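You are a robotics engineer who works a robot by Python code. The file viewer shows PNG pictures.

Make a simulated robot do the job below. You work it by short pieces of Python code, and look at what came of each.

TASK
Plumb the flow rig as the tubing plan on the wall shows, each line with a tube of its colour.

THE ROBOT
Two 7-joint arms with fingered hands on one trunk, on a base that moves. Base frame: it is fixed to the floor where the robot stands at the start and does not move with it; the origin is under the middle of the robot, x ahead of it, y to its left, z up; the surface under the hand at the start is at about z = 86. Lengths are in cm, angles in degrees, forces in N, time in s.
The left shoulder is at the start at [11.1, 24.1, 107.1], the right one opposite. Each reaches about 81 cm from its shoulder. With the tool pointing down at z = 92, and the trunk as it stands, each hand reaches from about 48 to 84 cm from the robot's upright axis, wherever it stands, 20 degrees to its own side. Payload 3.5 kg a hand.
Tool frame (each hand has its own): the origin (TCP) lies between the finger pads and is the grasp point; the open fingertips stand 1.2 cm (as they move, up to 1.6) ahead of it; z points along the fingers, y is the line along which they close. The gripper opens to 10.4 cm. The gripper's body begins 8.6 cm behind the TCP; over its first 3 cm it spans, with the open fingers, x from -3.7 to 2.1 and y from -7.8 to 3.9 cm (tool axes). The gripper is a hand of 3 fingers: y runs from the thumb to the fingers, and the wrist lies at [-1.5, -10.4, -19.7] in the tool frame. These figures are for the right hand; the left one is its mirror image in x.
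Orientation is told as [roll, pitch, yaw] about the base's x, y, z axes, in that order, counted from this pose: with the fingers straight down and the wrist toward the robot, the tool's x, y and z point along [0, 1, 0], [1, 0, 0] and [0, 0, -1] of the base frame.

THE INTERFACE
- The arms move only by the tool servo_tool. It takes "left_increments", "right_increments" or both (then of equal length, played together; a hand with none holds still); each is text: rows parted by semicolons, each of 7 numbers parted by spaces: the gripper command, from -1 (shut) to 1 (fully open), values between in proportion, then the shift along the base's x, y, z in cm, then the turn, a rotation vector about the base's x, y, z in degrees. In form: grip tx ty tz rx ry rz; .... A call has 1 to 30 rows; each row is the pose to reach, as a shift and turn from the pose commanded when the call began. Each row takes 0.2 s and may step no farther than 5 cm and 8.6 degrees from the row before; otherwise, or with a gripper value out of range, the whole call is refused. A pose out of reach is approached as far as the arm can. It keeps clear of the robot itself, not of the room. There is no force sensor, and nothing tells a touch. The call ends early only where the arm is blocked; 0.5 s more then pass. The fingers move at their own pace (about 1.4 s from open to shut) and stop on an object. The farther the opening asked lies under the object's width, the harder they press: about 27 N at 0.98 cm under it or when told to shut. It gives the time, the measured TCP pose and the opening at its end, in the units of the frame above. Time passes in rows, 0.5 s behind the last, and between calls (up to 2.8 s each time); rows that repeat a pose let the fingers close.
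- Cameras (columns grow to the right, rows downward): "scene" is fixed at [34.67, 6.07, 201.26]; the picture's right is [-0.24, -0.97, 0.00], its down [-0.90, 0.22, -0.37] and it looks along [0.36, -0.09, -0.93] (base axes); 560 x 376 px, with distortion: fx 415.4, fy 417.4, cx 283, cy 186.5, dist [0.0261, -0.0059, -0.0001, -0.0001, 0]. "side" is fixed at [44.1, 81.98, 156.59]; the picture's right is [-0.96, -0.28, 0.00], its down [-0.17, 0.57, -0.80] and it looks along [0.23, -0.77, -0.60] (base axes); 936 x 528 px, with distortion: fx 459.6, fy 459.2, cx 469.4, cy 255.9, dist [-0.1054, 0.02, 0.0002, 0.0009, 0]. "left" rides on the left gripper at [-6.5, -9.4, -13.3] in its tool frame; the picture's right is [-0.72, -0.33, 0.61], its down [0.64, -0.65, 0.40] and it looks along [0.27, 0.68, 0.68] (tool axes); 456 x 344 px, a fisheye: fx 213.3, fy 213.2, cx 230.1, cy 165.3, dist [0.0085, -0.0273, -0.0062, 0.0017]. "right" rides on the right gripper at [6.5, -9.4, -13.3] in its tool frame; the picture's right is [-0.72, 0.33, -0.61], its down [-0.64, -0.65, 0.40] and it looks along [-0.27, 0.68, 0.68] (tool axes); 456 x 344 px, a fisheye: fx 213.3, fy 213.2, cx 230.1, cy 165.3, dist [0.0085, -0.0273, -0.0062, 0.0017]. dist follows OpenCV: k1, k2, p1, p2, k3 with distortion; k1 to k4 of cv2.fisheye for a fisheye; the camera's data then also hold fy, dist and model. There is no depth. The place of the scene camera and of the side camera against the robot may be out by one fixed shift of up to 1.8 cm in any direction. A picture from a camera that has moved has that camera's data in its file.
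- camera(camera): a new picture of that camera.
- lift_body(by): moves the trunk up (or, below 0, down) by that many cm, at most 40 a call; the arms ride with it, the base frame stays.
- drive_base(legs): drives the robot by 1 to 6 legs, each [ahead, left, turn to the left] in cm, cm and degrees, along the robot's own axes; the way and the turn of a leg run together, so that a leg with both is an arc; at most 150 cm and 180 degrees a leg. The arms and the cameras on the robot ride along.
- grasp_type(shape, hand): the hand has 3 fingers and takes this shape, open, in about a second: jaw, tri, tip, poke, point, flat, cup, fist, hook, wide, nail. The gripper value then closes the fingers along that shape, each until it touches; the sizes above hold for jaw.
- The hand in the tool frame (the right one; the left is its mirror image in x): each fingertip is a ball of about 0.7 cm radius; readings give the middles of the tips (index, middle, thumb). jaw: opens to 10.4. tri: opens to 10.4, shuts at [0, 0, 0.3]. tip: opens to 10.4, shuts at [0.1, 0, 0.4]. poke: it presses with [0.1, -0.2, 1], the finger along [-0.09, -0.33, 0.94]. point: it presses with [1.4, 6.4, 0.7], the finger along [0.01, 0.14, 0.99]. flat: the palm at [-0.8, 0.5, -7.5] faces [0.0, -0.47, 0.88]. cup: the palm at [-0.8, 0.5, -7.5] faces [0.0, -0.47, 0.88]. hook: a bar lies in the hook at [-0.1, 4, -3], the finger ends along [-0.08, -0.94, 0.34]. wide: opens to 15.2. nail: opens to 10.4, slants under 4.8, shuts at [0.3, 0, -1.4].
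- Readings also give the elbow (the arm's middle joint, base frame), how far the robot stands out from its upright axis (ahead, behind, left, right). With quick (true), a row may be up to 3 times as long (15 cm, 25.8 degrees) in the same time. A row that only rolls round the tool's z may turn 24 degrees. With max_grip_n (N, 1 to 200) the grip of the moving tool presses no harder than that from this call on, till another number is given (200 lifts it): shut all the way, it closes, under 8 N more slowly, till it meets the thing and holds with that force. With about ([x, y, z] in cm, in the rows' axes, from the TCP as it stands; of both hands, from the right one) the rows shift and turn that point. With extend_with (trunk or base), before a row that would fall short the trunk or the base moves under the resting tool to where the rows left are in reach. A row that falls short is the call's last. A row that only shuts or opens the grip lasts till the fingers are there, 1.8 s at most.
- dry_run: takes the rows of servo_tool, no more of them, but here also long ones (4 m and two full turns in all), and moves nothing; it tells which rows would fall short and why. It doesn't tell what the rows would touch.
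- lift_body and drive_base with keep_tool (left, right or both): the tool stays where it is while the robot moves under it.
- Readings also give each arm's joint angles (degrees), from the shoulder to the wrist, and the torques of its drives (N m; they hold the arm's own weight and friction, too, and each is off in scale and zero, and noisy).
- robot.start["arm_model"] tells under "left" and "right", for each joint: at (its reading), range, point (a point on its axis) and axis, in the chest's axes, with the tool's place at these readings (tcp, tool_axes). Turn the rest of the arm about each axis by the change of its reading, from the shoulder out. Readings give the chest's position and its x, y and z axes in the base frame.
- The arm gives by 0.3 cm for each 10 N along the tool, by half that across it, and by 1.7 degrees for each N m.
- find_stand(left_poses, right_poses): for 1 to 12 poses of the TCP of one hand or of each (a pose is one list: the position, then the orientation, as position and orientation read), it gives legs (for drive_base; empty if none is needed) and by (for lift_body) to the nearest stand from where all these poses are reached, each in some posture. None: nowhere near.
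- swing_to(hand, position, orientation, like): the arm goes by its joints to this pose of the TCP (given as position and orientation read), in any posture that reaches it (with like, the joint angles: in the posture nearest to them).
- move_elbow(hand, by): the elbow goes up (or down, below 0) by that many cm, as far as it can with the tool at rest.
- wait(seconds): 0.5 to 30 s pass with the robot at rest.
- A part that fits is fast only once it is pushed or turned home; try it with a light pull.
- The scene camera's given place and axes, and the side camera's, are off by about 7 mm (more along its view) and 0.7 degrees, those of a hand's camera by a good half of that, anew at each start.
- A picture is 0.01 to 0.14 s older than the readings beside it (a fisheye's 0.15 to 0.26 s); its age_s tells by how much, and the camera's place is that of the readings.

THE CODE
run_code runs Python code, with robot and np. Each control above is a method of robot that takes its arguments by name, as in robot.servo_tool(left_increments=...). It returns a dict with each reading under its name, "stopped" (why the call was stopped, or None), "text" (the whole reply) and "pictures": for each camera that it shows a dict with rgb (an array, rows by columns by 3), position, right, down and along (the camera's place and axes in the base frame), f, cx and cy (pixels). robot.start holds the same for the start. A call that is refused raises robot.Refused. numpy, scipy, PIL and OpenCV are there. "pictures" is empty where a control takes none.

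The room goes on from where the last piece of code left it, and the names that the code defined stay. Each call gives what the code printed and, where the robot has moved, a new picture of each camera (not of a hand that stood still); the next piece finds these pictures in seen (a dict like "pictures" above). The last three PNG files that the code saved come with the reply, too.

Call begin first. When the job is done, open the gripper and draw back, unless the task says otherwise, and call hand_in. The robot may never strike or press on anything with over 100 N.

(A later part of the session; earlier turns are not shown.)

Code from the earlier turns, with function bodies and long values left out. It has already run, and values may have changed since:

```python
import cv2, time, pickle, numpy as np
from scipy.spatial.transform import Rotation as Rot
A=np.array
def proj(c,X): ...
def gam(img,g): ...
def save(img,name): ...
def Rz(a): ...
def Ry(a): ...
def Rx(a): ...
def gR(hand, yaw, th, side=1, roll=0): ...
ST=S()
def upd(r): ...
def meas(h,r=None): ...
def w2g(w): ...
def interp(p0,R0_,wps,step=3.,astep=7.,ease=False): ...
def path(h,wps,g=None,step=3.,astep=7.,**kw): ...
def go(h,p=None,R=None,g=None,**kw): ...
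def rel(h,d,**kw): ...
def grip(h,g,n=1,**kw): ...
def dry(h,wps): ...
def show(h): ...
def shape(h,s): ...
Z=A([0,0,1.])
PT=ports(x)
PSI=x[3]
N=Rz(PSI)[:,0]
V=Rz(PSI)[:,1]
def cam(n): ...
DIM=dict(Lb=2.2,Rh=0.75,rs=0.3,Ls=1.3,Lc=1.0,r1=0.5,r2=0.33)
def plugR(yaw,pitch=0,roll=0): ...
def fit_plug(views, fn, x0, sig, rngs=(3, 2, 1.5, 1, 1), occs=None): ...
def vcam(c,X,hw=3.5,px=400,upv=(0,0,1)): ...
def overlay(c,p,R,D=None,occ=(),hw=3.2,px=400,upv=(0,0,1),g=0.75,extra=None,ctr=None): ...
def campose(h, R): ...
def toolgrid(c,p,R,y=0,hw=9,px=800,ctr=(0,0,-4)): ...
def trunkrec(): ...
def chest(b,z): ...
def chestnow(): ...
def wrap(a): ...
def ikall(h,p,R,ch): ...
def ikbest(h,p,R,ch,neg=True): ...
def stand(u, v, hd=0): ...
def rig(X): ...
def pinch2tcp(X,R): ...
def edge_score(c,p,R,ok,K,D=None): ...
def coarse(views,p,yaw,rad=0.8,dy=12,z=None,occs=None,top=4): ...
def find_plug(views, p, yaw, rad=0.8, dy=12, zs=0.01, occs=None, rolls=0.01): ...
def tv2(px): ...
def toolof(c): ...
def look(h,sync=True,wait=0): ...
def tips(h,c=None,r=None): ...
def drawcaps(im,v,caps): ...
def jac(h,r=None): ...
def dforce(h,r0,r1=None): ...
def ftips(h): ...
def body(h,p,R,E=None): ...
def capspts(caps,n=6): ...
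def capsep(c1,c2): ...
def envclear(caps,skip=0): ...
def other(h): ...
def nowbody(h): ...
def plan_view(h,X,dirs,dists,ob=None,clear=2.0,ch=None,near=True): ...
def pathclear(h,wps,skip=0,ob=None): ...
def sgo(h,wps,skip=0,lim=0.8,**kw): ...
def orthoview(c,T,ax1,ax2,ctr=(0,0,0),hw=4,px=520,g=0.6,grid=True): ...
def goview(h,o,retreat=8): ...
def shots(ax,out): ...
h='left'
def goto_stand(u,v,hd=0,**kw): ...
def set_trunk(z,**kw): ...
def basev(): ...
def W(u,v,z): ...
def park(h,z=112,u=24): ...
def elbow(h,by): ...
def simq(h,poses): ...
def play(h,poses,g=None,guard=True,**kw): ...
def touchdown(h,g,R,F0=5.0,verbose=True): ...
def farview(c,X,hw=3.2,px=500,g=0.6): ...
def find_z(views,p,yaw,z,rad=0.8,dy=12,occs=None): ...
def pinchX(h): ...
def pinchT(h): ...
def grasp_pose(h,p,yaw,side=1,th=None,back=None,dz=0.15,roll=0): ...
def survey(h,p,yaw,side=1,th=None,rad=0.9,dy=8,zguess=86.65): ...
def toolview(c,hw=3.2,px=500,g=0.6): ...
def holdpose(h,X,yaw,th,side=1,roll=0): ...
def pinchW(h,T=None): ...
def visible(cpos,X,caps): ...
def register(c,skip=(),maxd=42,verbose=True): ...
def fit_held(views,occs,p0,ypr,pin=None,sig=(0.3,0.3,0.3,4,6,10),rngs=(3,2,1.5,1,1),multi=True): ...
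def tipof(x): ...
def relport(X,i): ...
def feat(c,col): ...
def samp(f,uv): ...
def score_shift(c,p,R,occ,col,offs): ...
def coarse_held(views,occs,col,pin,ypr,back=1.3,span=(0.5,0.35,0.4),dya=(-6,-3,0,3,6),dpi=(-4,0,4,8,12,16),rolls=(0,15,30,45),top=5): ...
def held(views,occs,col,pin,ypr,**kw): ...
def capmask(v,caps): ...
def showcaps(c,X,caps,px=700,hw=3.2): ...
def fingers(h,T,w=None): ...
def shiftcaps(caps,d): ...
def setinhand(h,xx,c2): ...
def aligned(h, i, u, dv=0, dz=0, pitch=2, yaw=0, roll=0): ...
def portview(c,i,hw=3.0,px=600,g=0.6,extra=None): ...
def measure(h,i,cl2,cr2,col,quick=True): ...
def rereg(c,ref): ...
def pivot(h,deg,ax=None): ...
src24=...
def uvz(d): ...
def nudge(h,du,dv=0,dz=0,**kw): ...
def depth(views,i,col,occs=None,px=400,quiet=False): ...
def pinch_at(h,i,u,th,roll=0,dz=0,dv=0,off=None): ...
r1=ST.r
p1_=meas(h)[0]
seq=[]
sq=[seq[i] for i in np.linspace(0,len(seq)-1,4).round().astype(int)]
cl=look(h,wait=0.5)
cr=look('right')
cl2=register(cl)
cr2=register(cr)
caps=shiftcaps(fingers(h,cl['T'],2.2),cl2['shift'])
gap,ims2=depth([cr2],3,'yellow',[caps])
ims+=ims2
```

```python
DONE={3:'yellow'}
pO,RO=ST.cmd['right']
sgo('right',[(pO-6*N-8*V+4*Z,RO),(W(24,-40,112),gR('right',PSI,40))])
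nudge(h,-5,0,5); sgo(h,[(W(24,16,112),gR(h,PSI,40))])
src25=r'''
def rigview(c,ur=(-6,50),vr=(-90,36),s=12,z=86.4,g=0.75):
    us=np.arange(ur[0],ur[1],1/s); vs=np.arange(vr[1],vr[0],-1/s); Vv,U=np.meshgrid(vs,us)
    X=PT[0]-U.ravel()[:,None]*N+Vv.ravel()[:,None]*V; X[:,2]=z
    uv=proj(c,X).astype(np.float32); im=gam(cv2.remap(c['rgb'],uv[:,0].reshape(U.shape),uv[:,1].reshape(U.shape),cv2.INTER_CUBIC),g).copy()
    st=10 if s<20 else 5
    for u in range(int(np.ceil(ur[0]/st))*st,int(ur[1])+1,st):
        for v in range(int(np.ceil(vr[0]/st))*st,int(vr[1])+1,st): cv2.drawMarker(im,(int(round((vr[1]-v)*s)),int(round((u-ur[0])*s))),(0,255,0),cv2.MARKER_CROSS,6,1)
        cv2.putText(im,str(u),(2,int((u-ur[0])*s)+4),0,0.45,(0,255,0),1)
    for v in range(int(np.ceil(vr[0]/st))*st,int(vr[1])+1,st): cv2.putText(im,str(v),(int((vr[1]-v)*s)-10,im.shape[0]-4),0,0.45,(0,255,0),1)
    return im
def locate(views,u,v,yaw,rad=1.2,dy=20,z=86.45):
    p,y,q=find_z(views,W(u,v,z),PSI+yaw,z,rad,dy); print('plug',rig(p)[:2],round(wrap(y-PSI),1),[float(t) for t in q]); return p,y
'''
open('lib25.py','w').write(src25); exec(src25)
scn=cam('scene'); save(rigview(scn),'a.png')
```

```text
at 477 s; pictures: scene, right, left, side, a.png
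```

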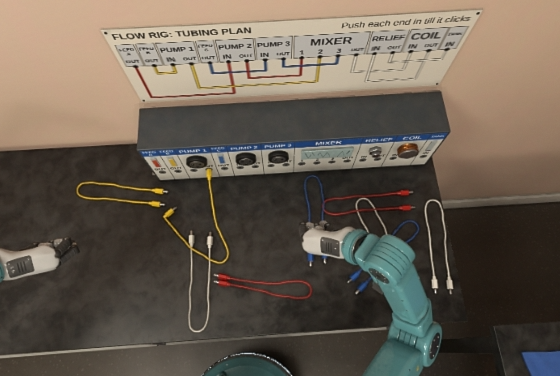

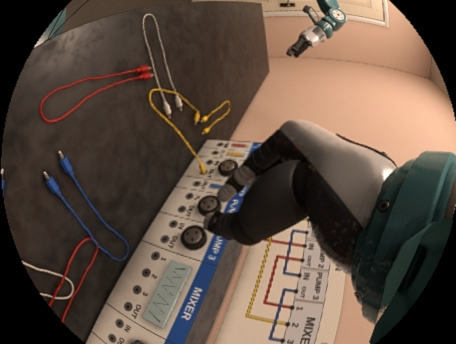

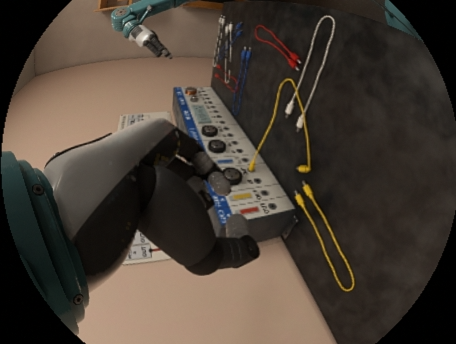

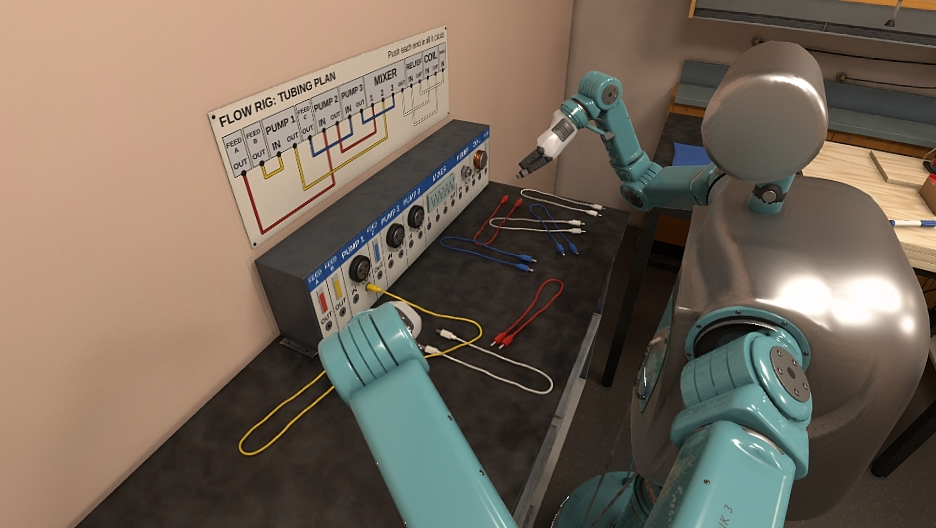

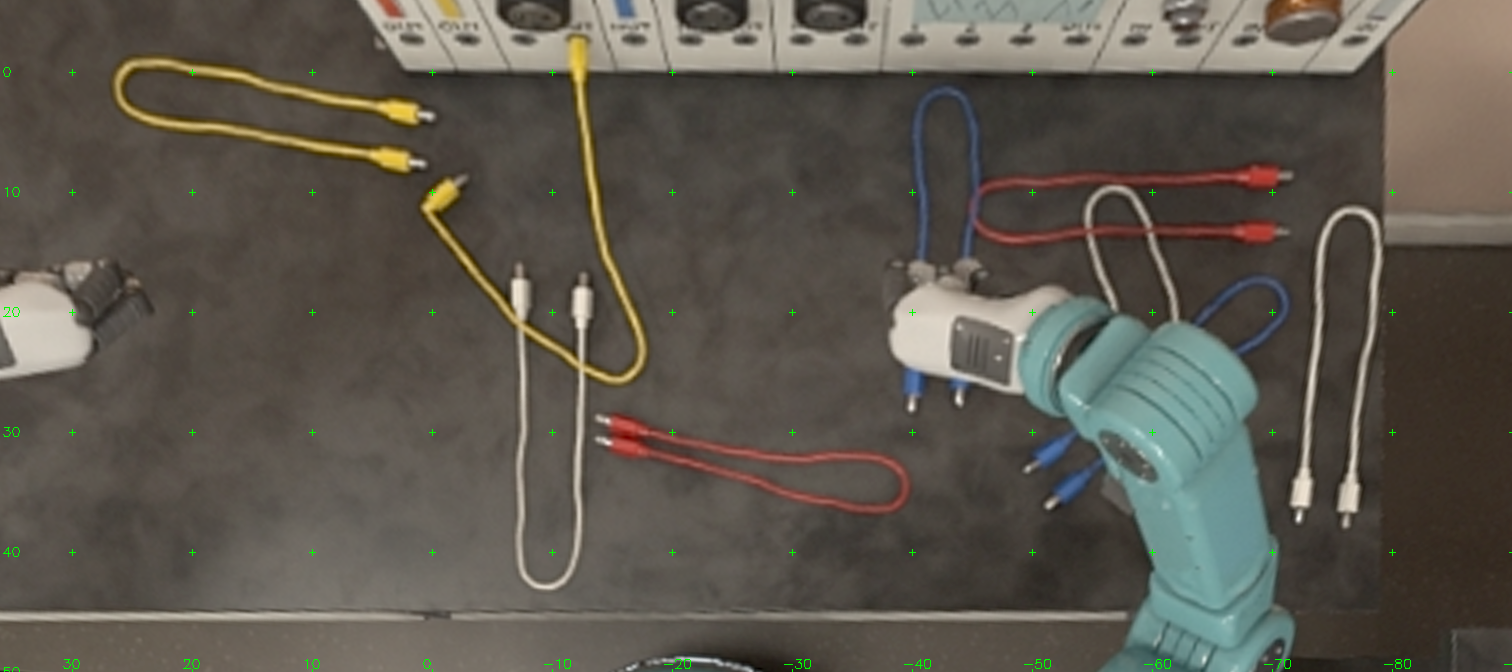

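```python
src26=r'''
def holdpose(h,X,yaw,th,side=1,roll=0):
    R=gR(h,yaw,th,side,roll); return A(X,float)-R@pinchT(h),R
def farview(c,X,hw=3.2,px=500,g=0.6): return gam(vcam(c,X,hw,px)['rgb'],g)
def toolview(c,hw=3.2,px=500,g=0.6):
    p,R=c['T']; v=vcam(c,p+R@pinchT(c['name']),hw,px); return gam(v['rgb'],g)
def setshape(h,s,w):
    if ST.r[h+'_shape']!=s: shape(h,s)
    grip(h,w2g(w),1,max_grip_n=200)
def touchdown(h,g,R,F0=3.0,verbose=False):
    go(h,g+Z*1.3,R,step=1.5); c=look(h,wait=0.5)
    go(h,g+Z*0.8,R); go(h,g+Z*0.6,R); r0=ST.r; dz=0.6; Fz=0
    while dz>-0.8:
        dz-=0.2 if Fz<1.5 else 0.1
        go(h,g+Z*dz,R); F=dforce(h,r0); Fz=F[2]
        if verbose: print('  dz %.2f'%dz,meas(h)[0]-g,F,ftips(h))
        if Fz>F0: break
    print('touch dz %.2f'%dz,'at',meas(h)[0]-g,'F',F,ftips(h))
    return dz
def squeeze(h,Fs):
    grip(h,-1,1,max_grip_n=Fs[0]); upd(robot.wait(seconds=0.8 if Fs[0]>3 else 1.4))
    for F in Fs[1:]: grip(h,-1,2,max_grip_n=F); upd(robot.wait(seconds=0.5))
    print('squeezed',Fs,ftips(h))
def sepw(h):
    f=A(ST.r[h+'_fingertips']); return f[0,1]-f[2,1]
def carry(h,wps,step=1.0,astep=3.0,chunk=8):
    ps=interp(*ST.cmd[h],wps,step,astep)
    for i in range(0,len(ps),chunk):
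        play(h,ps[i:i+chunk])
        if sepw(h)<1.9: print('LOST at',rig(pinchW(h)),ftips(h)); return False
    return True
def arc(h,pts,th,side=1):
    # pts: (u,v,z,yaw rel[,th]) for the pinch; yaw is followed as given (no wrap)
    out=[]
    for k,q in enumerate(pts):
        out.append(holdpose(h,W(*q[:3]),PSI+q[3],q[4] if len(q)>4 else th,side))
    return out
def check(h,wps,skip=0):
    ch=chestnow(); ms=[round(float(ikbest(h,p,R,ch)[1])) for p,R in wps]
    t=dry(h,wps)['text']; print('margins',ms,'clear',[float(v) for v in pathclear(h,wps,skip)],t[:22] if t.startswith('every') else t[:400]); return t.startswith('every')
def pick(h,p,yaw,th,side=1,back=1.2,Fs=(5,10,16),F0=3,rad=0.9,dy=8):
    pp,yy,ims=survey(h,p,yaw,side,th,rad,dy)
    g,R=grasp_pose(h,pp,yy,side,th,back,dz=0.12)
    touchdown(h,g,R,F0); c0=look(h,sync=False)
    squeeze(h,Fs); c1=look(h,sync=False)
    ST.pick=(pp,yy,th,side)
    return pp,yy,ims[:2]+[overlay(c0,pp,plugR(yy),px=300),toolview(c1,3,300,0.5)]
'''
open('lib26.py','w').write(src26); exec(src26)
h='left'; setshape(h,'tip',2.5)
p,y=locate([scn],7.3,2.2,-102,0.6,8)
g,R=grasp_pose(h,p,y,-1,5)
wp=arc(h,[(12,4,87.3,-90),(20,5,87.3,-50)],5,-1)
check(h,[(g+Z*10,R),(g,R)]+wp)
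sgo(h,[(g+Z*12-5*N,R)])
pp,yy,ims=pick(h,p,y,5,-1,Fs=(3,))
save(np.hstack(ims),'a.png')
```

```text
plug [7.45 2.01] -100.0 [7.56, 68.2, 72.1]
margins [59, 55, 53, 32] clear [29.3, -0.1] every row is in reach

survey [  80.76   32.93   86.7  -109.13   -1.69] moved [-0.19 -0.03  0.05] inl 135 203
touch dz -0.50 at [0.26 0.02 0.05] F [-1.35  0.42  6.8 ] w 2.61 idx [-0.04  1.9   0.35] th [-0.08 -2.15  0.26]
squeezed (3,) w 0.83 idx [-0.02  1.16  0.38] th [-0.03 -1.34  0.36]
at 495 s; pictures: scene, left, side, a.png
```

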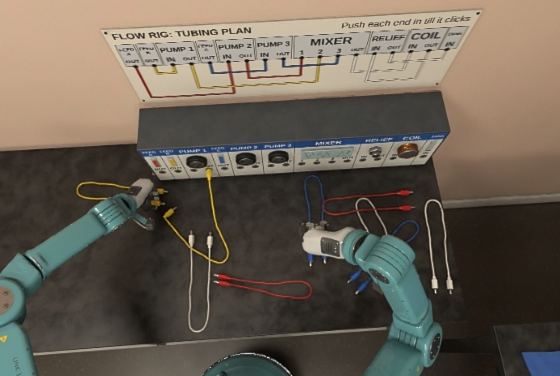

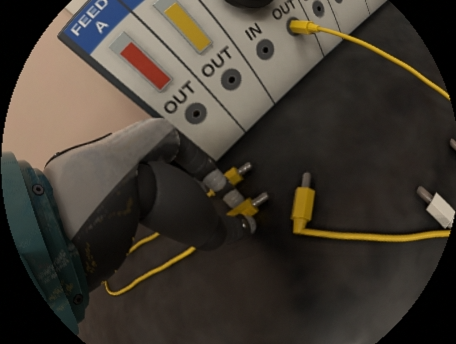

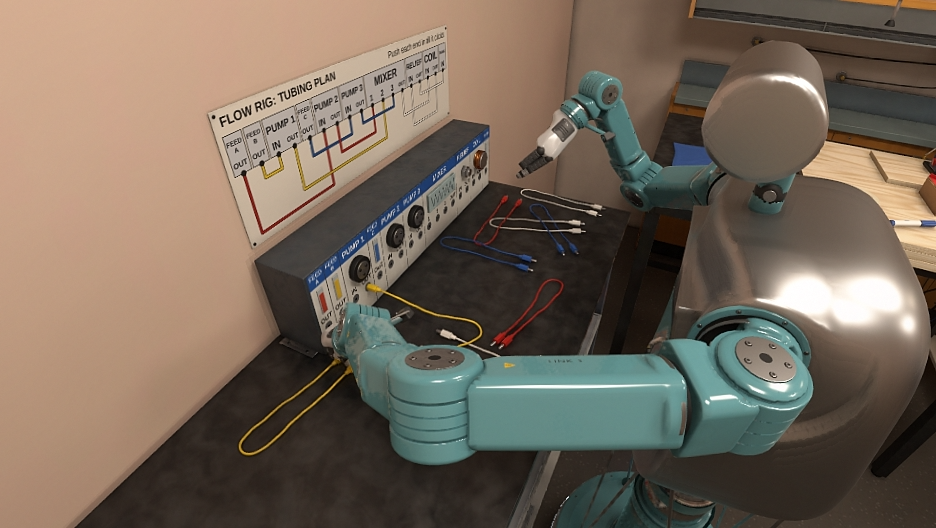

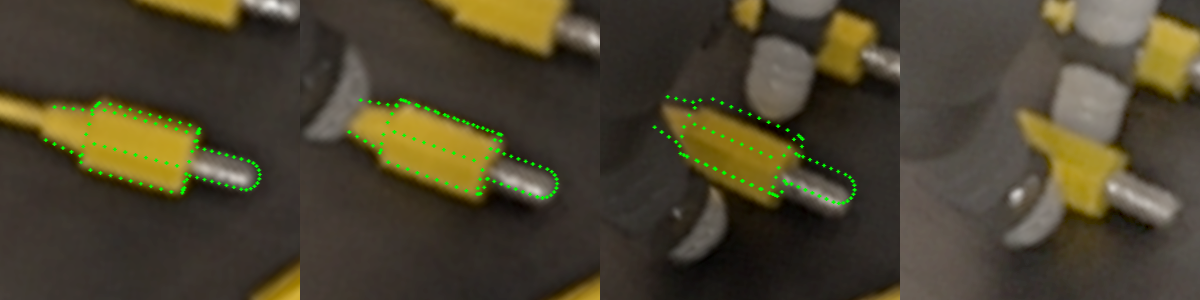

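```python
rel(h,[0,0,1.0],step=0.4); print(ftips(h)); zc=pinchW(h)[2]
ok=carry(h,arc(h,[(12,4,zc,-90),(20,5,zc,-50)],5,-1))
print(ok,ftips(h)); rel(h,[0,0,-0.4]); grip(h,w2g(2.5),2,max_grip_n=200); rel(h,Z*8)
cl=look(h,wait=0.5); scn=cam('scene')
save(np.hstack([rigview(cl,(-2,35),(-15,28),18,86.6),rigview(scn,(-2,35),(-15,28),18)]),'a.png')
```

```text
w 0.74 idx [-0.13  1.11  0.41] th [ 0.04 -1.39  0.33]
LOST at [18.29  4.78 87.32] w 0.64 idx [-0.12  0.67  0.23] th [ 0.02 -0.95  0.28]
False w 0.64 idx [-0.12  0.67  0.23] th [ 0.02 -0.95  0.28]
at 504 s; pictures: scene, left, side, a.png
```

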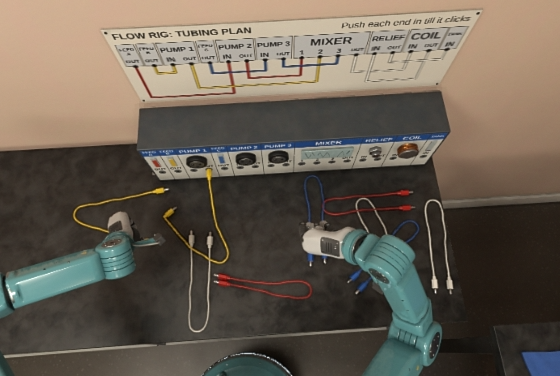

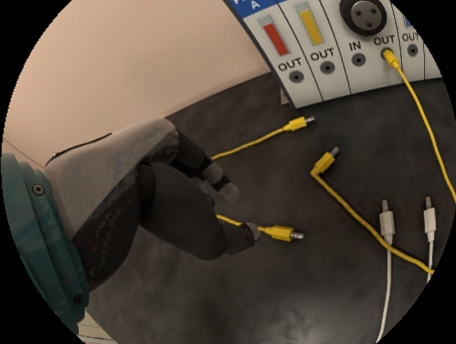

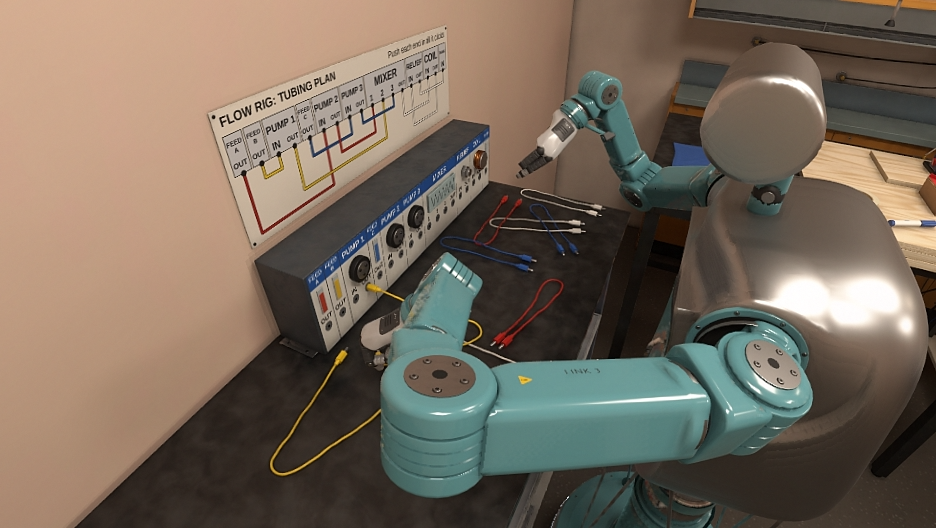

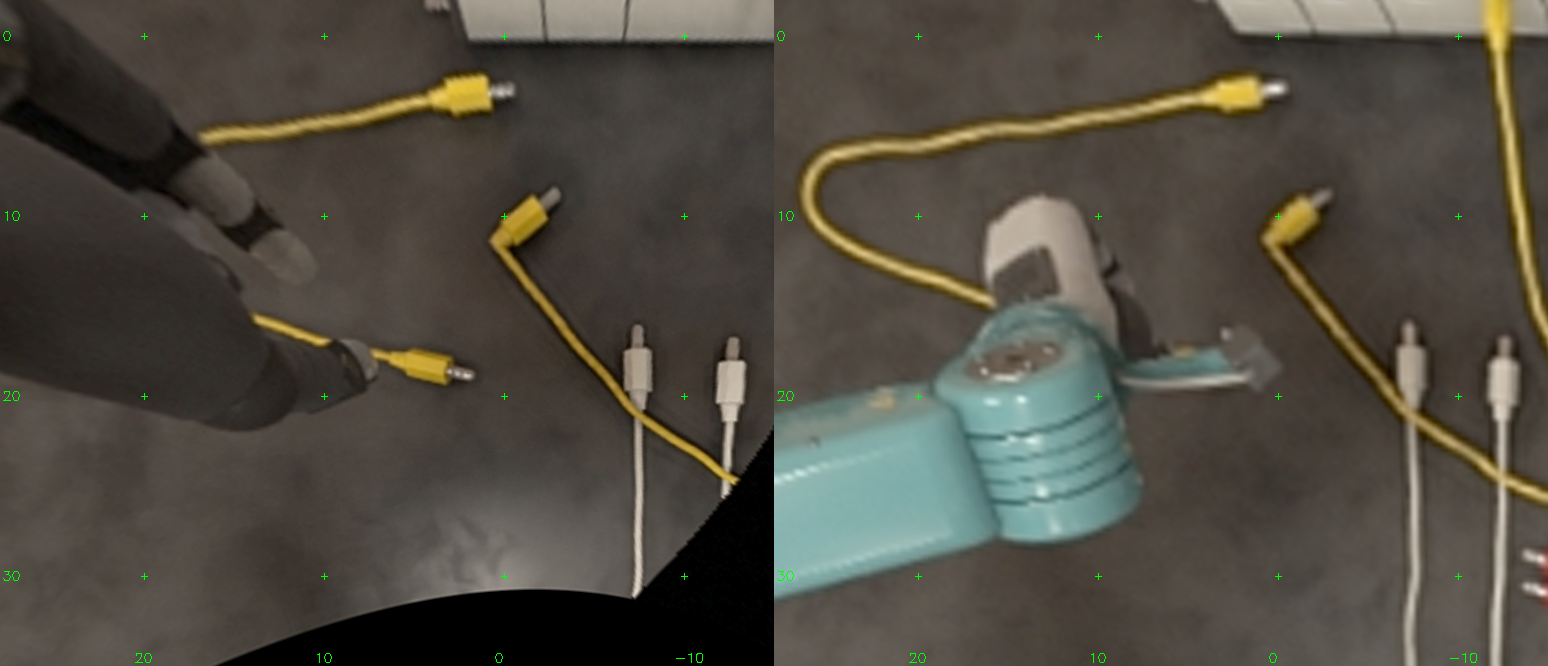

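```python
src27=r'''
def best_stand(items,vs=None,zs=(108,114,120,126),hds=(0,),us=(72,),top=4):
    out=[]
    for u in us:
      for hd in hds:
        for v in (range(-95,56,5) if vs is None else vs):
            for z in zs:
                ch=chest(stand(u,v,hd),z); m=99
                for h,p,R in items:
                    r=ikall(h,p,R,ch)
                    if r is None: m=-99; break
                    q,mg,E=r; mg=np.where((q[:,5]<0)&(E[:,2]>101),mg,-98); m=min(m,mg.max())
                    if m<0: break
                if m>0: out.append((round(float(m)),u,v,hd,z))
    out.sort(reverse=True); return out[:top]
'''
open('lib27.py','w').write(src27); exec(src27)
p,y=locate([cl],18.6,3.1,-103,0.8,8,86.65)
setshape('left','nail',2.4); setshape('right','nail',2.4)
for hh,ro in (('left',-9),('right',-22)):
    its=[(hh,*grasp_pose(hh,p,y,1,42)),(hh,*holdpose(hh,PT[2]-1.5*N,PSI,37,1,ro)),(hh,*holdpose(hh,PT[2]-3*N,PSI,48,1,ro))]
    print(hh,best_stand(its,vs=range(-30,56,5),zs=(102,108,114,120),hds=(-15,0,15)))
```

```text
plug [18.58  3.08] -102.5 [6.73, 62.6, 73.8]
left [(20, 72, 20, -15, 102), (19, 72, 15, -15, 102), (19, 72, 10, -15, 102), (19, 72, 5, -15, 102)]
right [(21, 72, 40, 15, 114), (21, 72, 25, 0, 120), (20, 72, 25, -15, 102), (20, 72, 20, 0, 120)]
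at 510 s; pictures: scene, right, left, side
```

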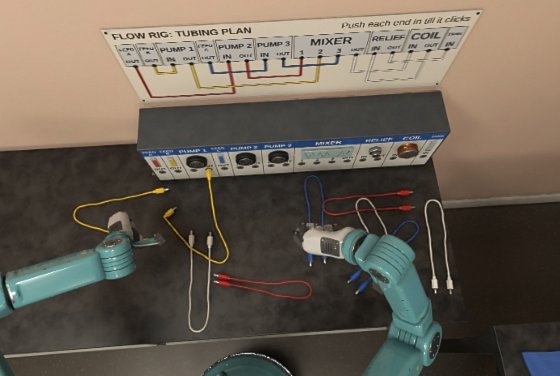

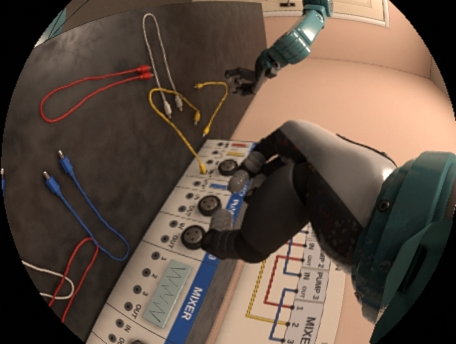

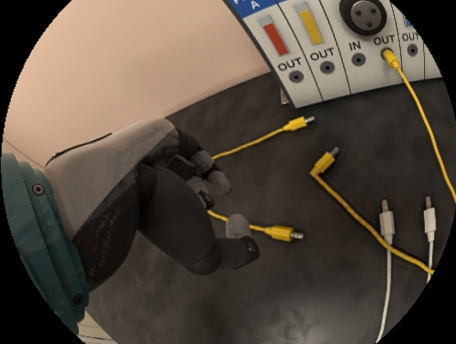

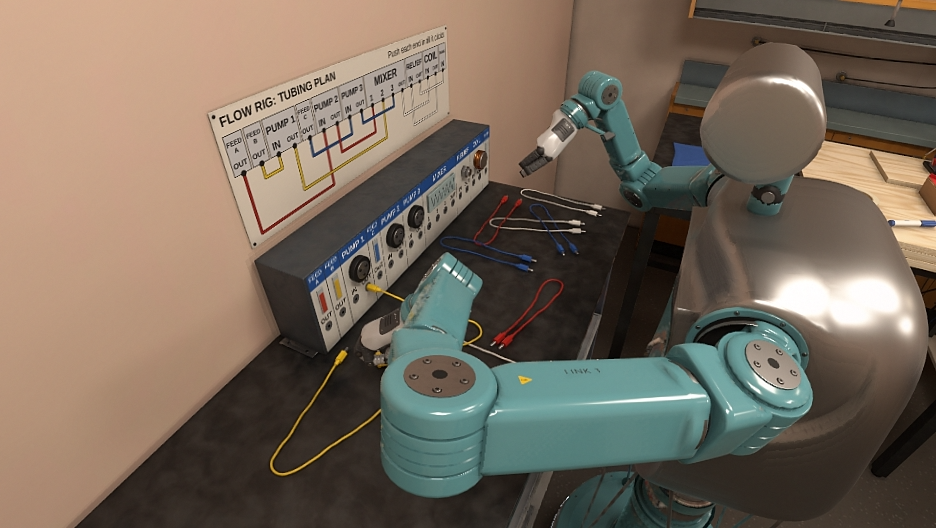

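```python
park('left'); park('right')
goto_stand(72,23)
h='right'
g,R=grasp_pose(h,p,y,1,42)
mid=(W(22,8,104),gR(h,PSI-50,42))
check(h,[mid,(g+Z*10,R),(g,R)])
sgo(h,[mid,(g+Z*10,R)]); show(h)
pp,yy,ims=pick(h,p,y,42,1,back=1.3,Fs=(5,10,18)); show(h)
rel(h,[0,0,3],step=0.6); c=look(h,sync=False,wait=0.5); print(ftips(h))
save(np.hstack(ims+[toolview(c,3,300,0.5)]),'a.png')
```

```text
drive None [ 14.31  27.07 -10.1 ] -> [20.44, 63.76, -10.0]
stand [72.24 22.3 ] -0.40793612015112934
margins [15, 21, 22] clear [15.5, -1.1] every row is in reach

right p [70.3, 35.72, 95.68] o [-42.2, 0.1, -22.2] w 2.42 q [90.3, 18.6, -94.2, 92.2, 38.0, -115.6, 63.8] el [50.91, 27.55, 114.9] | base [20.43, 63.72, -10.0] chest [25.48, 63.12, 119.28] [0.9755, -0.1713, -0.138] t 524.6
survey [  70.17   35.87   86.38 -112.13   -2.18] moved [ 0.03 -0.   -0.27] inl 123 189
touch dz -0.00 at [0.23 0.11 0.28] F [ 0.12 -0.1   3.45] w 2.43 idx [ 0.2   1.94 -1.42] th [ 0.21 -2.01 -1.48]
squeezed (5, 10, 18) w 0.82 idx [ 0.27  1.   -1.32] th [ 0.2  -1.3  -1.52]
right p [70.57, 36.03, 85.86] o [-42.1, -0.2, -22.0] w 0.82 q [83.2, 14.6, -103.2, 83.0, 34.4, -105.3, 70.8] el [50.69, 29.15, 110.71] | base [20.44, 63.73, -9.9] chest [25.31, 63.12, 119.21] [0.9756, -0.1711, -0.1375] t 537.1
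w 0.83 idx [ 0.4   0.98 -1.38] th [ 0.37 -1.29 -1.52]
at 539 s; pictures: scene, right, left, side, a.png
```

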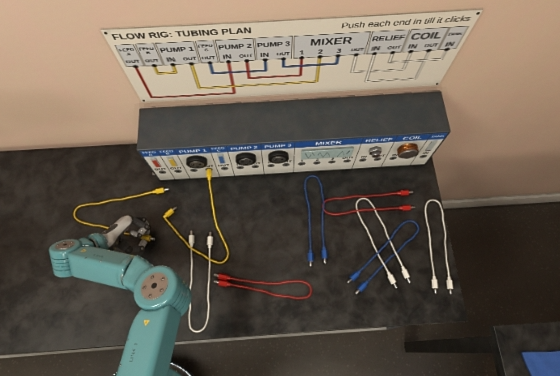

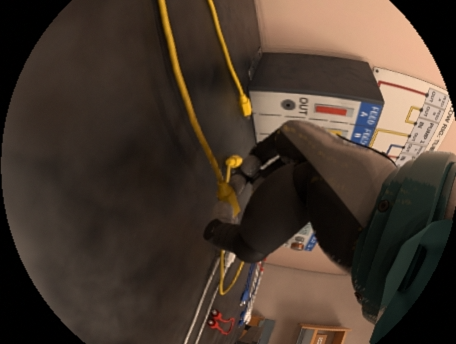

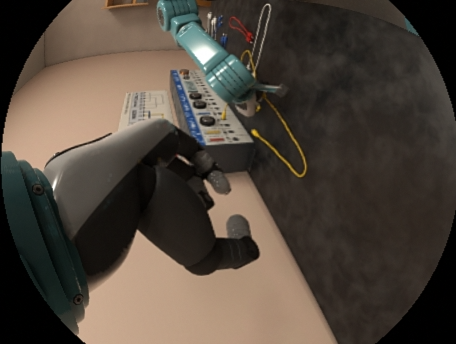

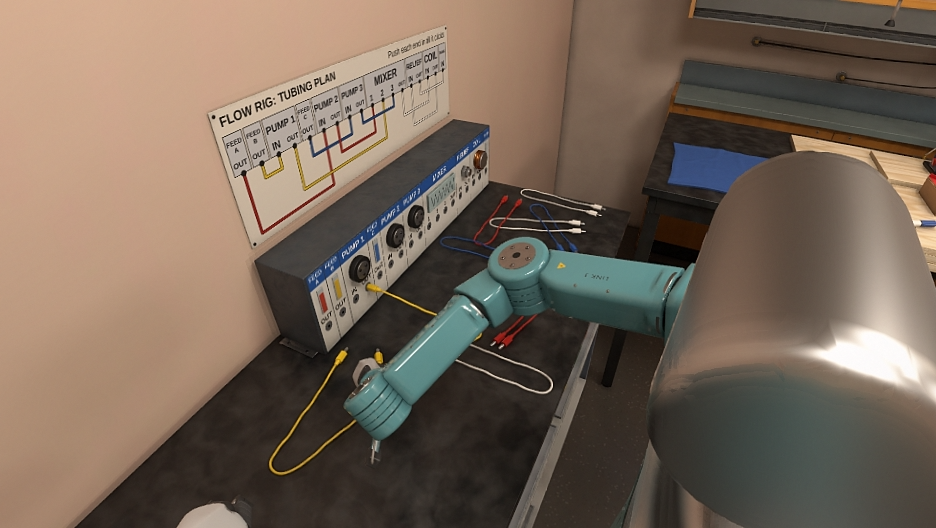

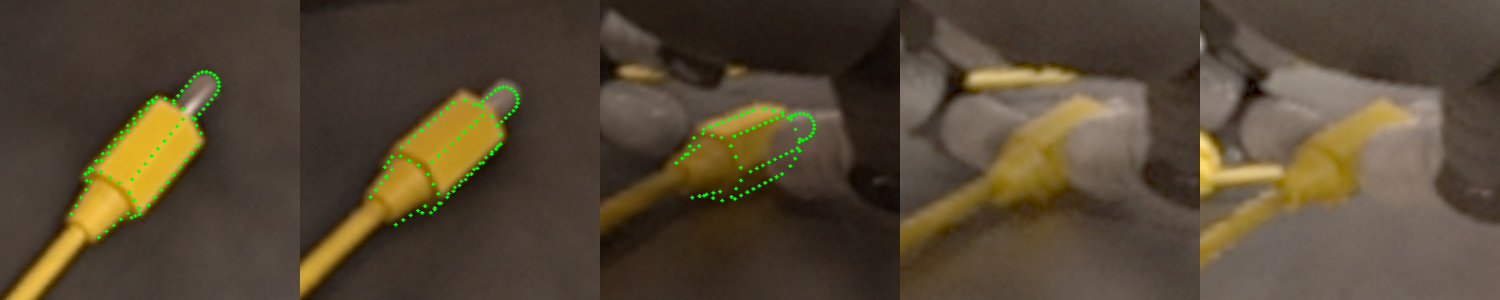

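```python
wp=[holdpose(h,W(21,-4,92),PSI-75,42),holdpose(h,W(16,-8.8,92.5),PSI-30,42,1,-8),holdpose(h,W(7,-8.8,92.3),PSI,40,1,-22)]
check(h,wp)
ok=carry(h,wp); print(ok,ftips(h)); show(h)
cr=look(h,wait=0.5); cr2=register(cr,skip=DONE)
port=2
t_end=holdpose(h,PT[port]-1.5*N,PSI,38,1,-22)
ob=body(h,*t_end,ST.r[h+'_elbow'])+nowbody(h)
X=PT[port]-2.5*N
o=plan_view('left',X,[Rz(PSI-az)@Ry(el)[:,0] for az in (75,65) for el in (10,20,0)],[13,16,20,25],ob=ob,clear=1.5)
print([t[3] for t in o[:3]])
save(toolview(cr,3.5,600),'a.png')
```

```text
margins [25, 35, 55] clear [19.3, 2.0] every row is in reach

True w 0.87 idx [ 0.4   0.98 -1.38] th [ 0.3  -1.33 -1.55]
right p [80.9, 21.7, 91.25] o [-40.3, 22.1, 80.4] w 0.87 q [101.6, 44.7, -114.9, 71.9, 109.1, -32.7, -92.3] el [42.86, 16.19, 119.25] | base [20.43, 63.72, -10.0] chest [25.34, 63.19, 119.24] [0.9756, -0.1714, -0.1374] t 548.5
register right [5, 6] shift uvz [-0.1  -0.08 -0.16] rot [ 0.   -0.    0.02] rms 0.05
[{'di': 3, 'D': 25, 'px': (120, 90), 'mg': 13, 'sep': 1.9, 'env': 4.1, 'rot': 74}, {'di': 3, 'D': 25, 'px': (75, 170), 'mg': 15, 'sep': 2.1, 'env': 5.9, 'rot': 107}, {'di': 3, 'D': 25, 'px': (75, 170), 'mg': 15, 'sep': 3.4, 'env': 2.5, 'rot': 119}]
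at 549 s; pictures: scene, right, side, a.png
```

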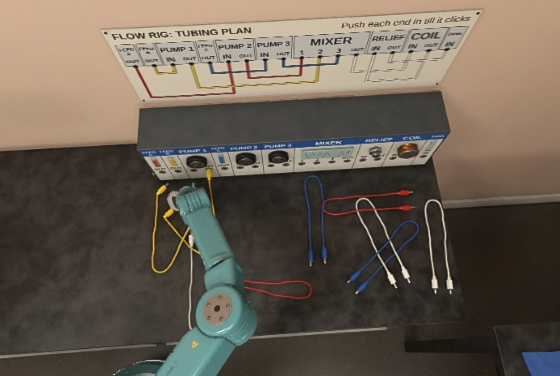

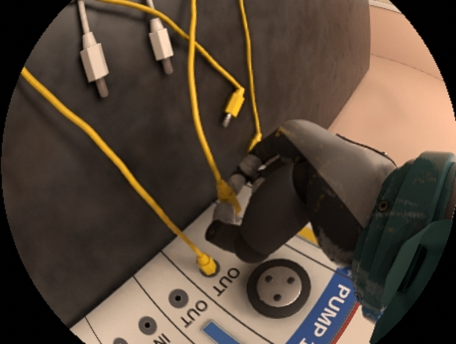

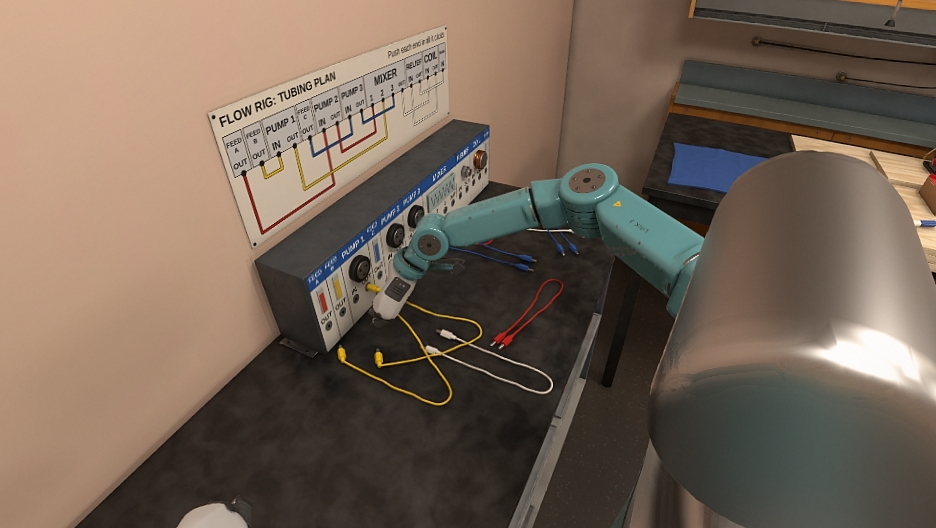

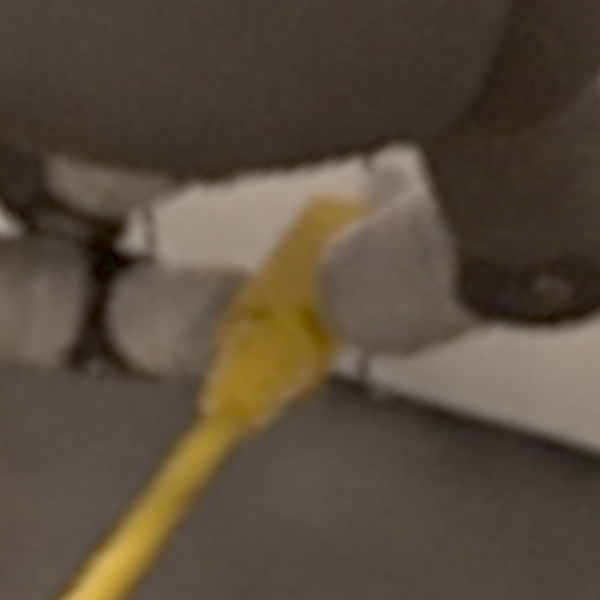

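```python
src28=r'''
def inhand_pose(h,T,x):
    # x: front ahead of pinch, tool-y, height over pinch line, yaw, lean, roll  (natural grasp)
    p,R=T; B=gR(h,0,x[4]).T          # plug-level frame in tool axes
    ey=A([0,1.,0]); pin=pinchT(h)+ey*x[1]+B[:,2]*x[2]; Rp=B@plugR(x[3],0,x[5])
    return p+R@(pin+Rp[:,0]*x[0]),R@Rp
def held2(h,c2,col,x0,obs=None,wide=True,ysig=0.05,show=True,px=500):
    T=(c2['T'][0]+c2.get('shift',0),c2['T'][1]); caps=fingers(h,T); vs=[c2]+([obs] if obs is not None else []); oc=[caps]*len(vs)
    x0=A(x0,float); ga=np.arange(-0.45,0.46,0.075) if wide else np.arange(-0.2,0.21,0.05); gc=np.arange(-0.3,0.31,0.06) if wide else np.arange(-0.12,0.13,0.04)
    gb=A([-1,0,1.])*ysig if obs is None else np.arange(-0.3,0.31,0.075)
    G=np.stack(np.meshgrid(ga,gb,gc,indexing='ij'),-1).reshape(-1,3); pen=(G[:,0]/0.35)**2+(G[:,1]/(ysig if obs is None else 0.3))**2*0.5+(G[:,2]/0.25)**2; out=[]
    for da in ((-5,-2.5,0,2.5,5) if wide else (-2,0,2)):
        for dt in ((3,0,-3,-6,-9,-13,-17) if wide else (3,0,-3)):
            for ro in ((0,15,30,45) if wide else (-8,0,8)):
                x=x0+[0,0,0,da,dt,ro]; p,R=inhand_pose(h,T,x); Bw=T[1]@gR(h,0,x[4]).T
                offs=G[:,:1]*R[:,0]+G[:,1:2]*T[1][:,1]+G[:,2:3]*Bw[:,2]
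                s=sum(score_shift(c,p,R,o,col,offs) for c,o in zip(vs,oc))-pen-(da/4)**2; i=s.argmax(); out.append((s[i],x+np.r_[G[i],0,0,0]))
    out.sort(key=lambda t:-t[0]); res=[]; fn=lambda x,k:(*inhand_pose(h,T,x),DIM)
    for s,xs in out[:5]:
        xx,inl,tot,sd=fit_plug(vs,fn,xs,(0.12,0.04 if obs is None else 0.15,0.1,2,3,8),rngs=(1.2,1,0.8),occs=oc)
        s2=sum(score_shift(c,*inhand_pose(h,T,xx),o,col,np.zeros((1,3)))[0] for c,o in zip(vs,oc))
        res.append((s2,xx,inl,tot))
    res.sort(key=lambda t:-t[0]); ss=A([r[0] for r in res]); w=np.exp((ss-ss[0])/1.5); w/=w.sum()
    X=A([r[1] for r in res]); X[:,5]=X[0,5]+(X[:,5]-X[0,5]+30)%60-30; xm=w@X
    tp=A([(lambda p,R:T[1].T@(p+R[:,0]*DIM['Ls']-T[0]))(*inhand_pose(h,T,x)) for x in X]); tm=w@tp
    p,R=inhand_pose(h,T,xm); ST.inh=(T[1].T@(p+R[:,0]*DIM['Ls']-T[0]),T[1].T@R); ST.off=c2.get('shift',np.zeros(3)).copy(); ST.xh=xm
    if show: print('inhand',xm,'scores',np.round(ss,1),'inl',round(res[0][2]),round(res[0][3]),'tip(tool)',ST.inh[0],'sd',np.sqrt(w@(tp-tm)**2))
    return xm,p+R[:,0]*DIM['Ls'],[overlay(c,p,R,occ=caps,px=px,g=0.6) for c in vs]
'''
open('lib28.py','w').write(src28); exec(src28)
xm,tipw,ims=held2(h,cr2,'yellow',[1.4,-0.15,-0.25,0,42,0]); print(relport(tipw,port))
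X=tipw-0.7*N
o=plan_view('left',X,[Rz(PSI-az)@Ry(el)[:,0] for az in (85,75) for el in (0,10)],[13,16,20,25],ob=ob,clear=1.5)
print([t[3] for t in o[:3]])
save(np.hstack(ims),'a.png')
```

```text
inhand [ 1.13 -0.14 -0.02 -1.29 31.82 19.67] scores [20.1 20.  19.9 19.5 19.4] inl 34 42 tip(tool) [-1.97 -0.2  -0.05] sd [0.01 0.03 0.06]
[ 3.97 -0.16  0.64]
[{'di': 3, 'D': 25, 'px': (120, 90), 'mg': 13, 'sep': 3.8, 'env': 3.5, 'rot': 74}, {'di': 3, 'D': 25, 'px': (120, 90), 'mg': 15, 'sep': 3.1, 'env': 6.4, 'rot': 87}, {'di': 2, 'D': 25, 'px': (120, 90), 'mg': 9, 'sep': 3.7, 'env': 3.8, 'rot': 95}]
at 549 s; pictures: a.png
```

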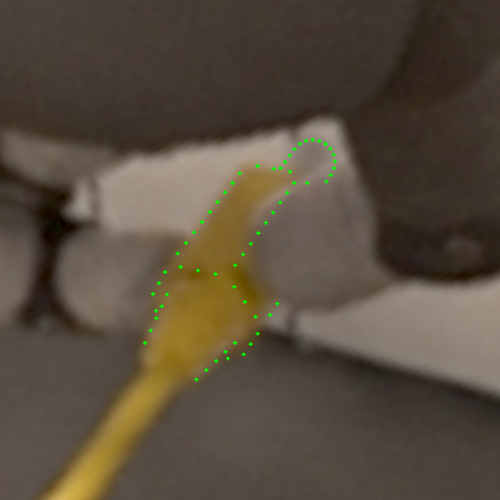

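```python
if goview('left',o):
    cl=look('left',wait=0.5); cl2=register(cl,skip=DONE); cr=look(h); cr2=register(cr,skip=DONE)
    xm1,tip1,ims=held2(h,cr2,'yellow',xm,wide=False); print(relport(tip1,port))
    xm2,tip2,ims=held2(h,cr2,'yellow',xm,obs=cl2); print(relport(tip2,port))
    save(np.hstack(ims+[showcaps(cr,pinchW(h),fingers(h,cr['T']),500)]),'a.png')
```

```text
view {'di': 3, 'D': 25, 'px': (120, 90), 'mg': 13, 'sep': 3.8, 'env': 3.5, 'rot': 74}
register left [1, 2, 3] shift uvz [ 0.05 -0.05 -0.16] rot [-0.04  0.01 -0.  ] rms 0.08
register right [5, 6] shift uvz [-0.1  -0.09 -0.14] rot [ 0.   -0.    0.02] rms 0.05
inhand [ 1.22 -0.14 -0.04 -2.82 31.4  17.98] scores [20.  19.4 18.8 17.8 17.1] inl 34 43 tip(tool) [-2.05 -0.27 -0.01] sd [0.07 0.05 0.05]
[ 3.88 -0.21  0.67]
inhand [ 1.08 -0.22  0.02 -2.51 31.72 16.55] scores [25.1 24.7 23.4 23.4 23.1] inl 44 55 tip(tool) [-1.95 -0.34 -0.11] sd [0.05 0.07 0.05]
[ 4.02 -0.26  0.71]
at 554 s; pictures: scene, left, side, a.png
```

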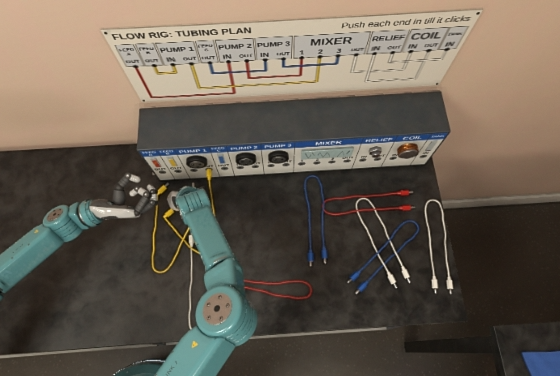

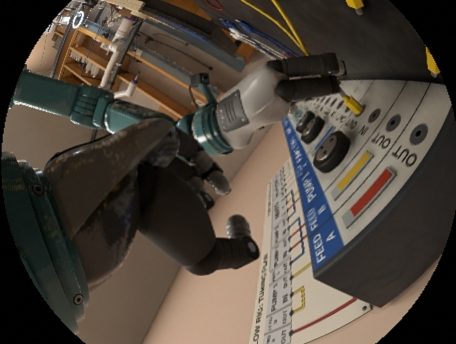

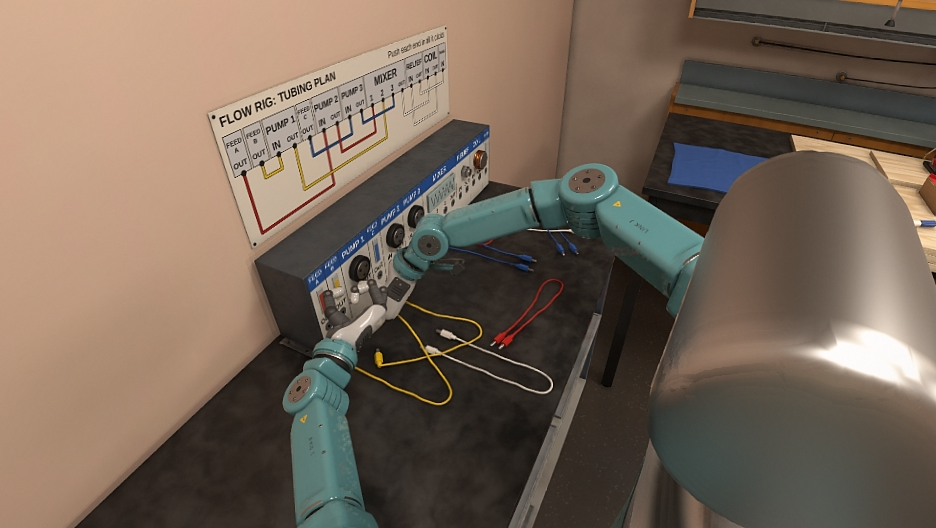

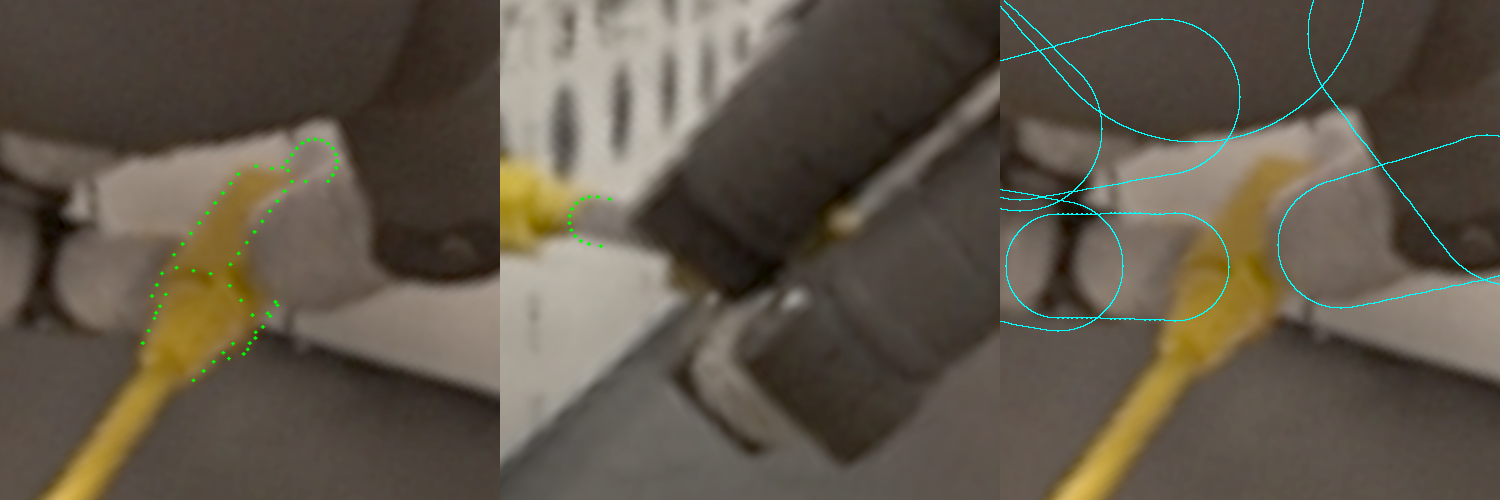

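```python
src29=r'''
def regc(c,i):
    c2=register(c,skip=DONE,verbose=False)
    if c2['nport']==0:
        c2=dict(c); c2['shift']=ST.off.copy(); c2['position']=c['position']+ST.off; c2['nport']=0
    return c2
def approach(h,i,col,roll,pitch=3,us=(2.0,0.8,0.25),wide_first=False):
    for k,u in enumerate(us):
        t=aligned(h,i,u,pitch=pitch,roll=roll)
        play(h,interp(*ST.cmd[h],[t],0.8,3.0),guard=False)
        c=look(h,wait=0.5); c2=regc(c,i)
        xm,tp,ims=held2(h,c2,col,ST.xh,wide=(wide_first and k==0),show=False,px=400); e=relport(tp,i)
        print(' u',u,'tip',e,'ports',c2['nport'],'shift',uvz(c2['shift']),'x',xm)
    for k in range(2):
        if np.hypot(e[1],e[2])<0.07: break
        nudge(h,e[0]-0.22,-e[1],-e[2]); c=look(h,sync=False,wait=0.5); c2=regc(c,i)
        xm,tp,ims=held2(h,c2,col,ST.xh,wide=False,show=False,px=400); e=relport(tp,i); print('  fix tip',e,'ports',c2['nport'])
    ST.e=e; ST.c2=c2
    p,R=inhand_pose(h,(c2['T'][0]+c2['shift'],c2['T'][1]),xm)
    return [overlay(c2,p,R,occ=shiftcaps(fingers(h,c2['T']),c2['shift']),px=400,g=0.55,extra=PT[i]-np.arange(0,1.1,0.5)[:,None]*N)]
def pivot(h,deg,adv=0.):
    p,R=ST.cmd[h]; X=pinchW(h); ax=R[:,1]*np.sign(R[:,1]@V)
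    n=max(1,int(np.ceil(abs(deg)/3))); ps=[]
    for k in range(1,n+1):
        Q=Rot.from_rotvec(-ax*np.radians(deg*k/n)).as_matrix(); ps.append((X+Q@(p-X)+adv*k/n*N,Q@R))
    return play(h,ps,guard=False)
def leannow(h):
    return np.degrees(np.arcsin(ST.cmd[h][1][:,2]@N))
def feed(h,i):
    e=ST.e; nudge(h,e[0]-0.15,-e[1]*0.7,-e[2]*0.7); upd(robot.wait(seconds=0.5)); r0=ST.r; X0=pinchW(h,meas(h)); d=-0.15; ST.r0=r0
    for k in range(4):
        nudge(h,0.22); d+=0.22; upd(robot.wait(seconds=0.5)); F=uvz(dforce(h,r0)); print('  in %.2f'%d,uvz(pinchW(h,meas(h))-X0),F)
        if F[0]<-6.5:
            print('  resists'); return False
    return True
def feed2(h,i,lean=48,Fmax=9):
    r0=ST.r0; X0=pinchW(h,meas(h)); pivot(h,lean-leannow(h),0.25); upd(robot.wait(seconds=0.5)); print('  pivot',uvz(pinchW(h,meas(h))-X0),uvz(dforce(h,r0)),ftips(h))
    for k in range(3):
        nudge(h,0.17); upd(robot.wait(seconds=0.5)); F=uvz(dforce(h,r0)); print('  on',uvz(pinchW(h,meas(h))-X0),F)
        if F[0]<-Fmax: break
def pinch_at(h,i,u,th,roll=0,dz=0,dv=0):
    R=gR(h,PSI,th,1,roll); return PT[i]-u*N+dz*Z+dv*V-R@pinchT(h)-ST.off,R
def letgo(h,i,col,roll):
    nudge(h,-0.2); grip(h,w2g(2.1),2,max_grip_n=200)
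    up=Rz(PSI)@Rx(roll)@Z
    p,R=pinch_at(h,i,3.4,46,roll); path(h,[(ST.cmd[h][0]+up*1.5-0.7*N,ST.cmd[h][1]),(p+up*2.7,R)],step=1,astep=3,guard=False)
    return gapcheck(h,i,col)
def gapcheck(h,i,col):
    c=look(h,wait=0.5); c2=regc(c,i); ST.off=c2['shift'].copy(); caps=shiftcaps(fingers(h,c['T'],2.1),c2['shift'])
    return depth([c2],i,col,[caps])
def pushhome(h,i,col,roll,gap,Fend=23):
    up=Rz(PSI)@Rx(roll)@Z
    p,R=pinch_at(h,i,3.5+max(gap,0),46,roll); path(h,[(p+up*2.0,R),(p+up*0.15,R)],step=1,astep=3,guard=False)
    grip(h,w2g(0.5),2,max_grip_n=8); upd(robot.wait(seconds=0.7)); r1=ST.r; p1=meas(h)[0]; c0=ST.cmd[h]; log=[]; w=ST.r[h+'_width']
    for k in range(int(14+max(gap,0)*5)):
        nudge(h,0.22); upd(robot.wait(seconds=0.5)); F=uvz(dforce(h,r1)); log.append((round(float(uvz(meas(h)[0]-p1)[0]),2),round(float(-F[0]),1)))
        if F[0]<-Fend or np.hypot(F[1],F[2])>14: break
    print('  push w %.2f'%w,log,'F',F,ftips(h)); cp=look(h,sync=False)
    play(h,interp(*ST.cmd[h],[(c0[0]+0.3*N,c0[1])],0.8,3),guard=False); grip(h,w2g(2.1),2,max_grip_n=200)
    p,R=pinch_at(h,i,3.4,46,roll); path(h,[(p+up*2.7,R)],step=1,astep=3,guard=False)
    g,ims=gapcheck(h,i,col)
    return g,[toolview(cp,3,400,0.55)]+ims
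'''
open('lib29.py','w').write(src29); exec(src29)
t=aligned(h,port,-1.0,pitch=4,roll=-22); print(pathclear(h,[t]))
ims=approach(h,port,'yellow',-22,pitch=4)
cl=look('left'); cl2=register(cl,skip=DONE)
save(np.hstack(ims+[portview(cl2,port,px=400)]),'a.png')
```

```text
(np.float64(3.1), np.float64(-0.8))
 u 2.0 tip [2.18 0.22 0.27] ports 1 shift [ 0.01 -0.12  0.06] x [ 1.07 -0.23  0.05 -2.23 29.87 20.21]
 u 0.8 tip [ 0.93 -0.1   0.08] ports 1 shift [-0.01 -0.11  0.02] x [ 1.05 -0.22  0.07 -2.22 29.75 20.61]
 u 0.25 tip [ 0.09  0.01 -0.19] ports 1 shift [-0.04 -0.18 -0.01] x [ 1.05 -0.22  0.03 -2.36 30.26 23.85]
  fix tip [ 0.03 -0.09  0.01] ports 2
  fix tip [ 0.17 -0.05 -0.07] ports 2
register left [1, 2] shift uvz [ 0.07  0.07 -0.15] rot [ 0.02  0.   -0.02] rms 0.02
at 560 s; pictures: scene, right, side, a.png
```

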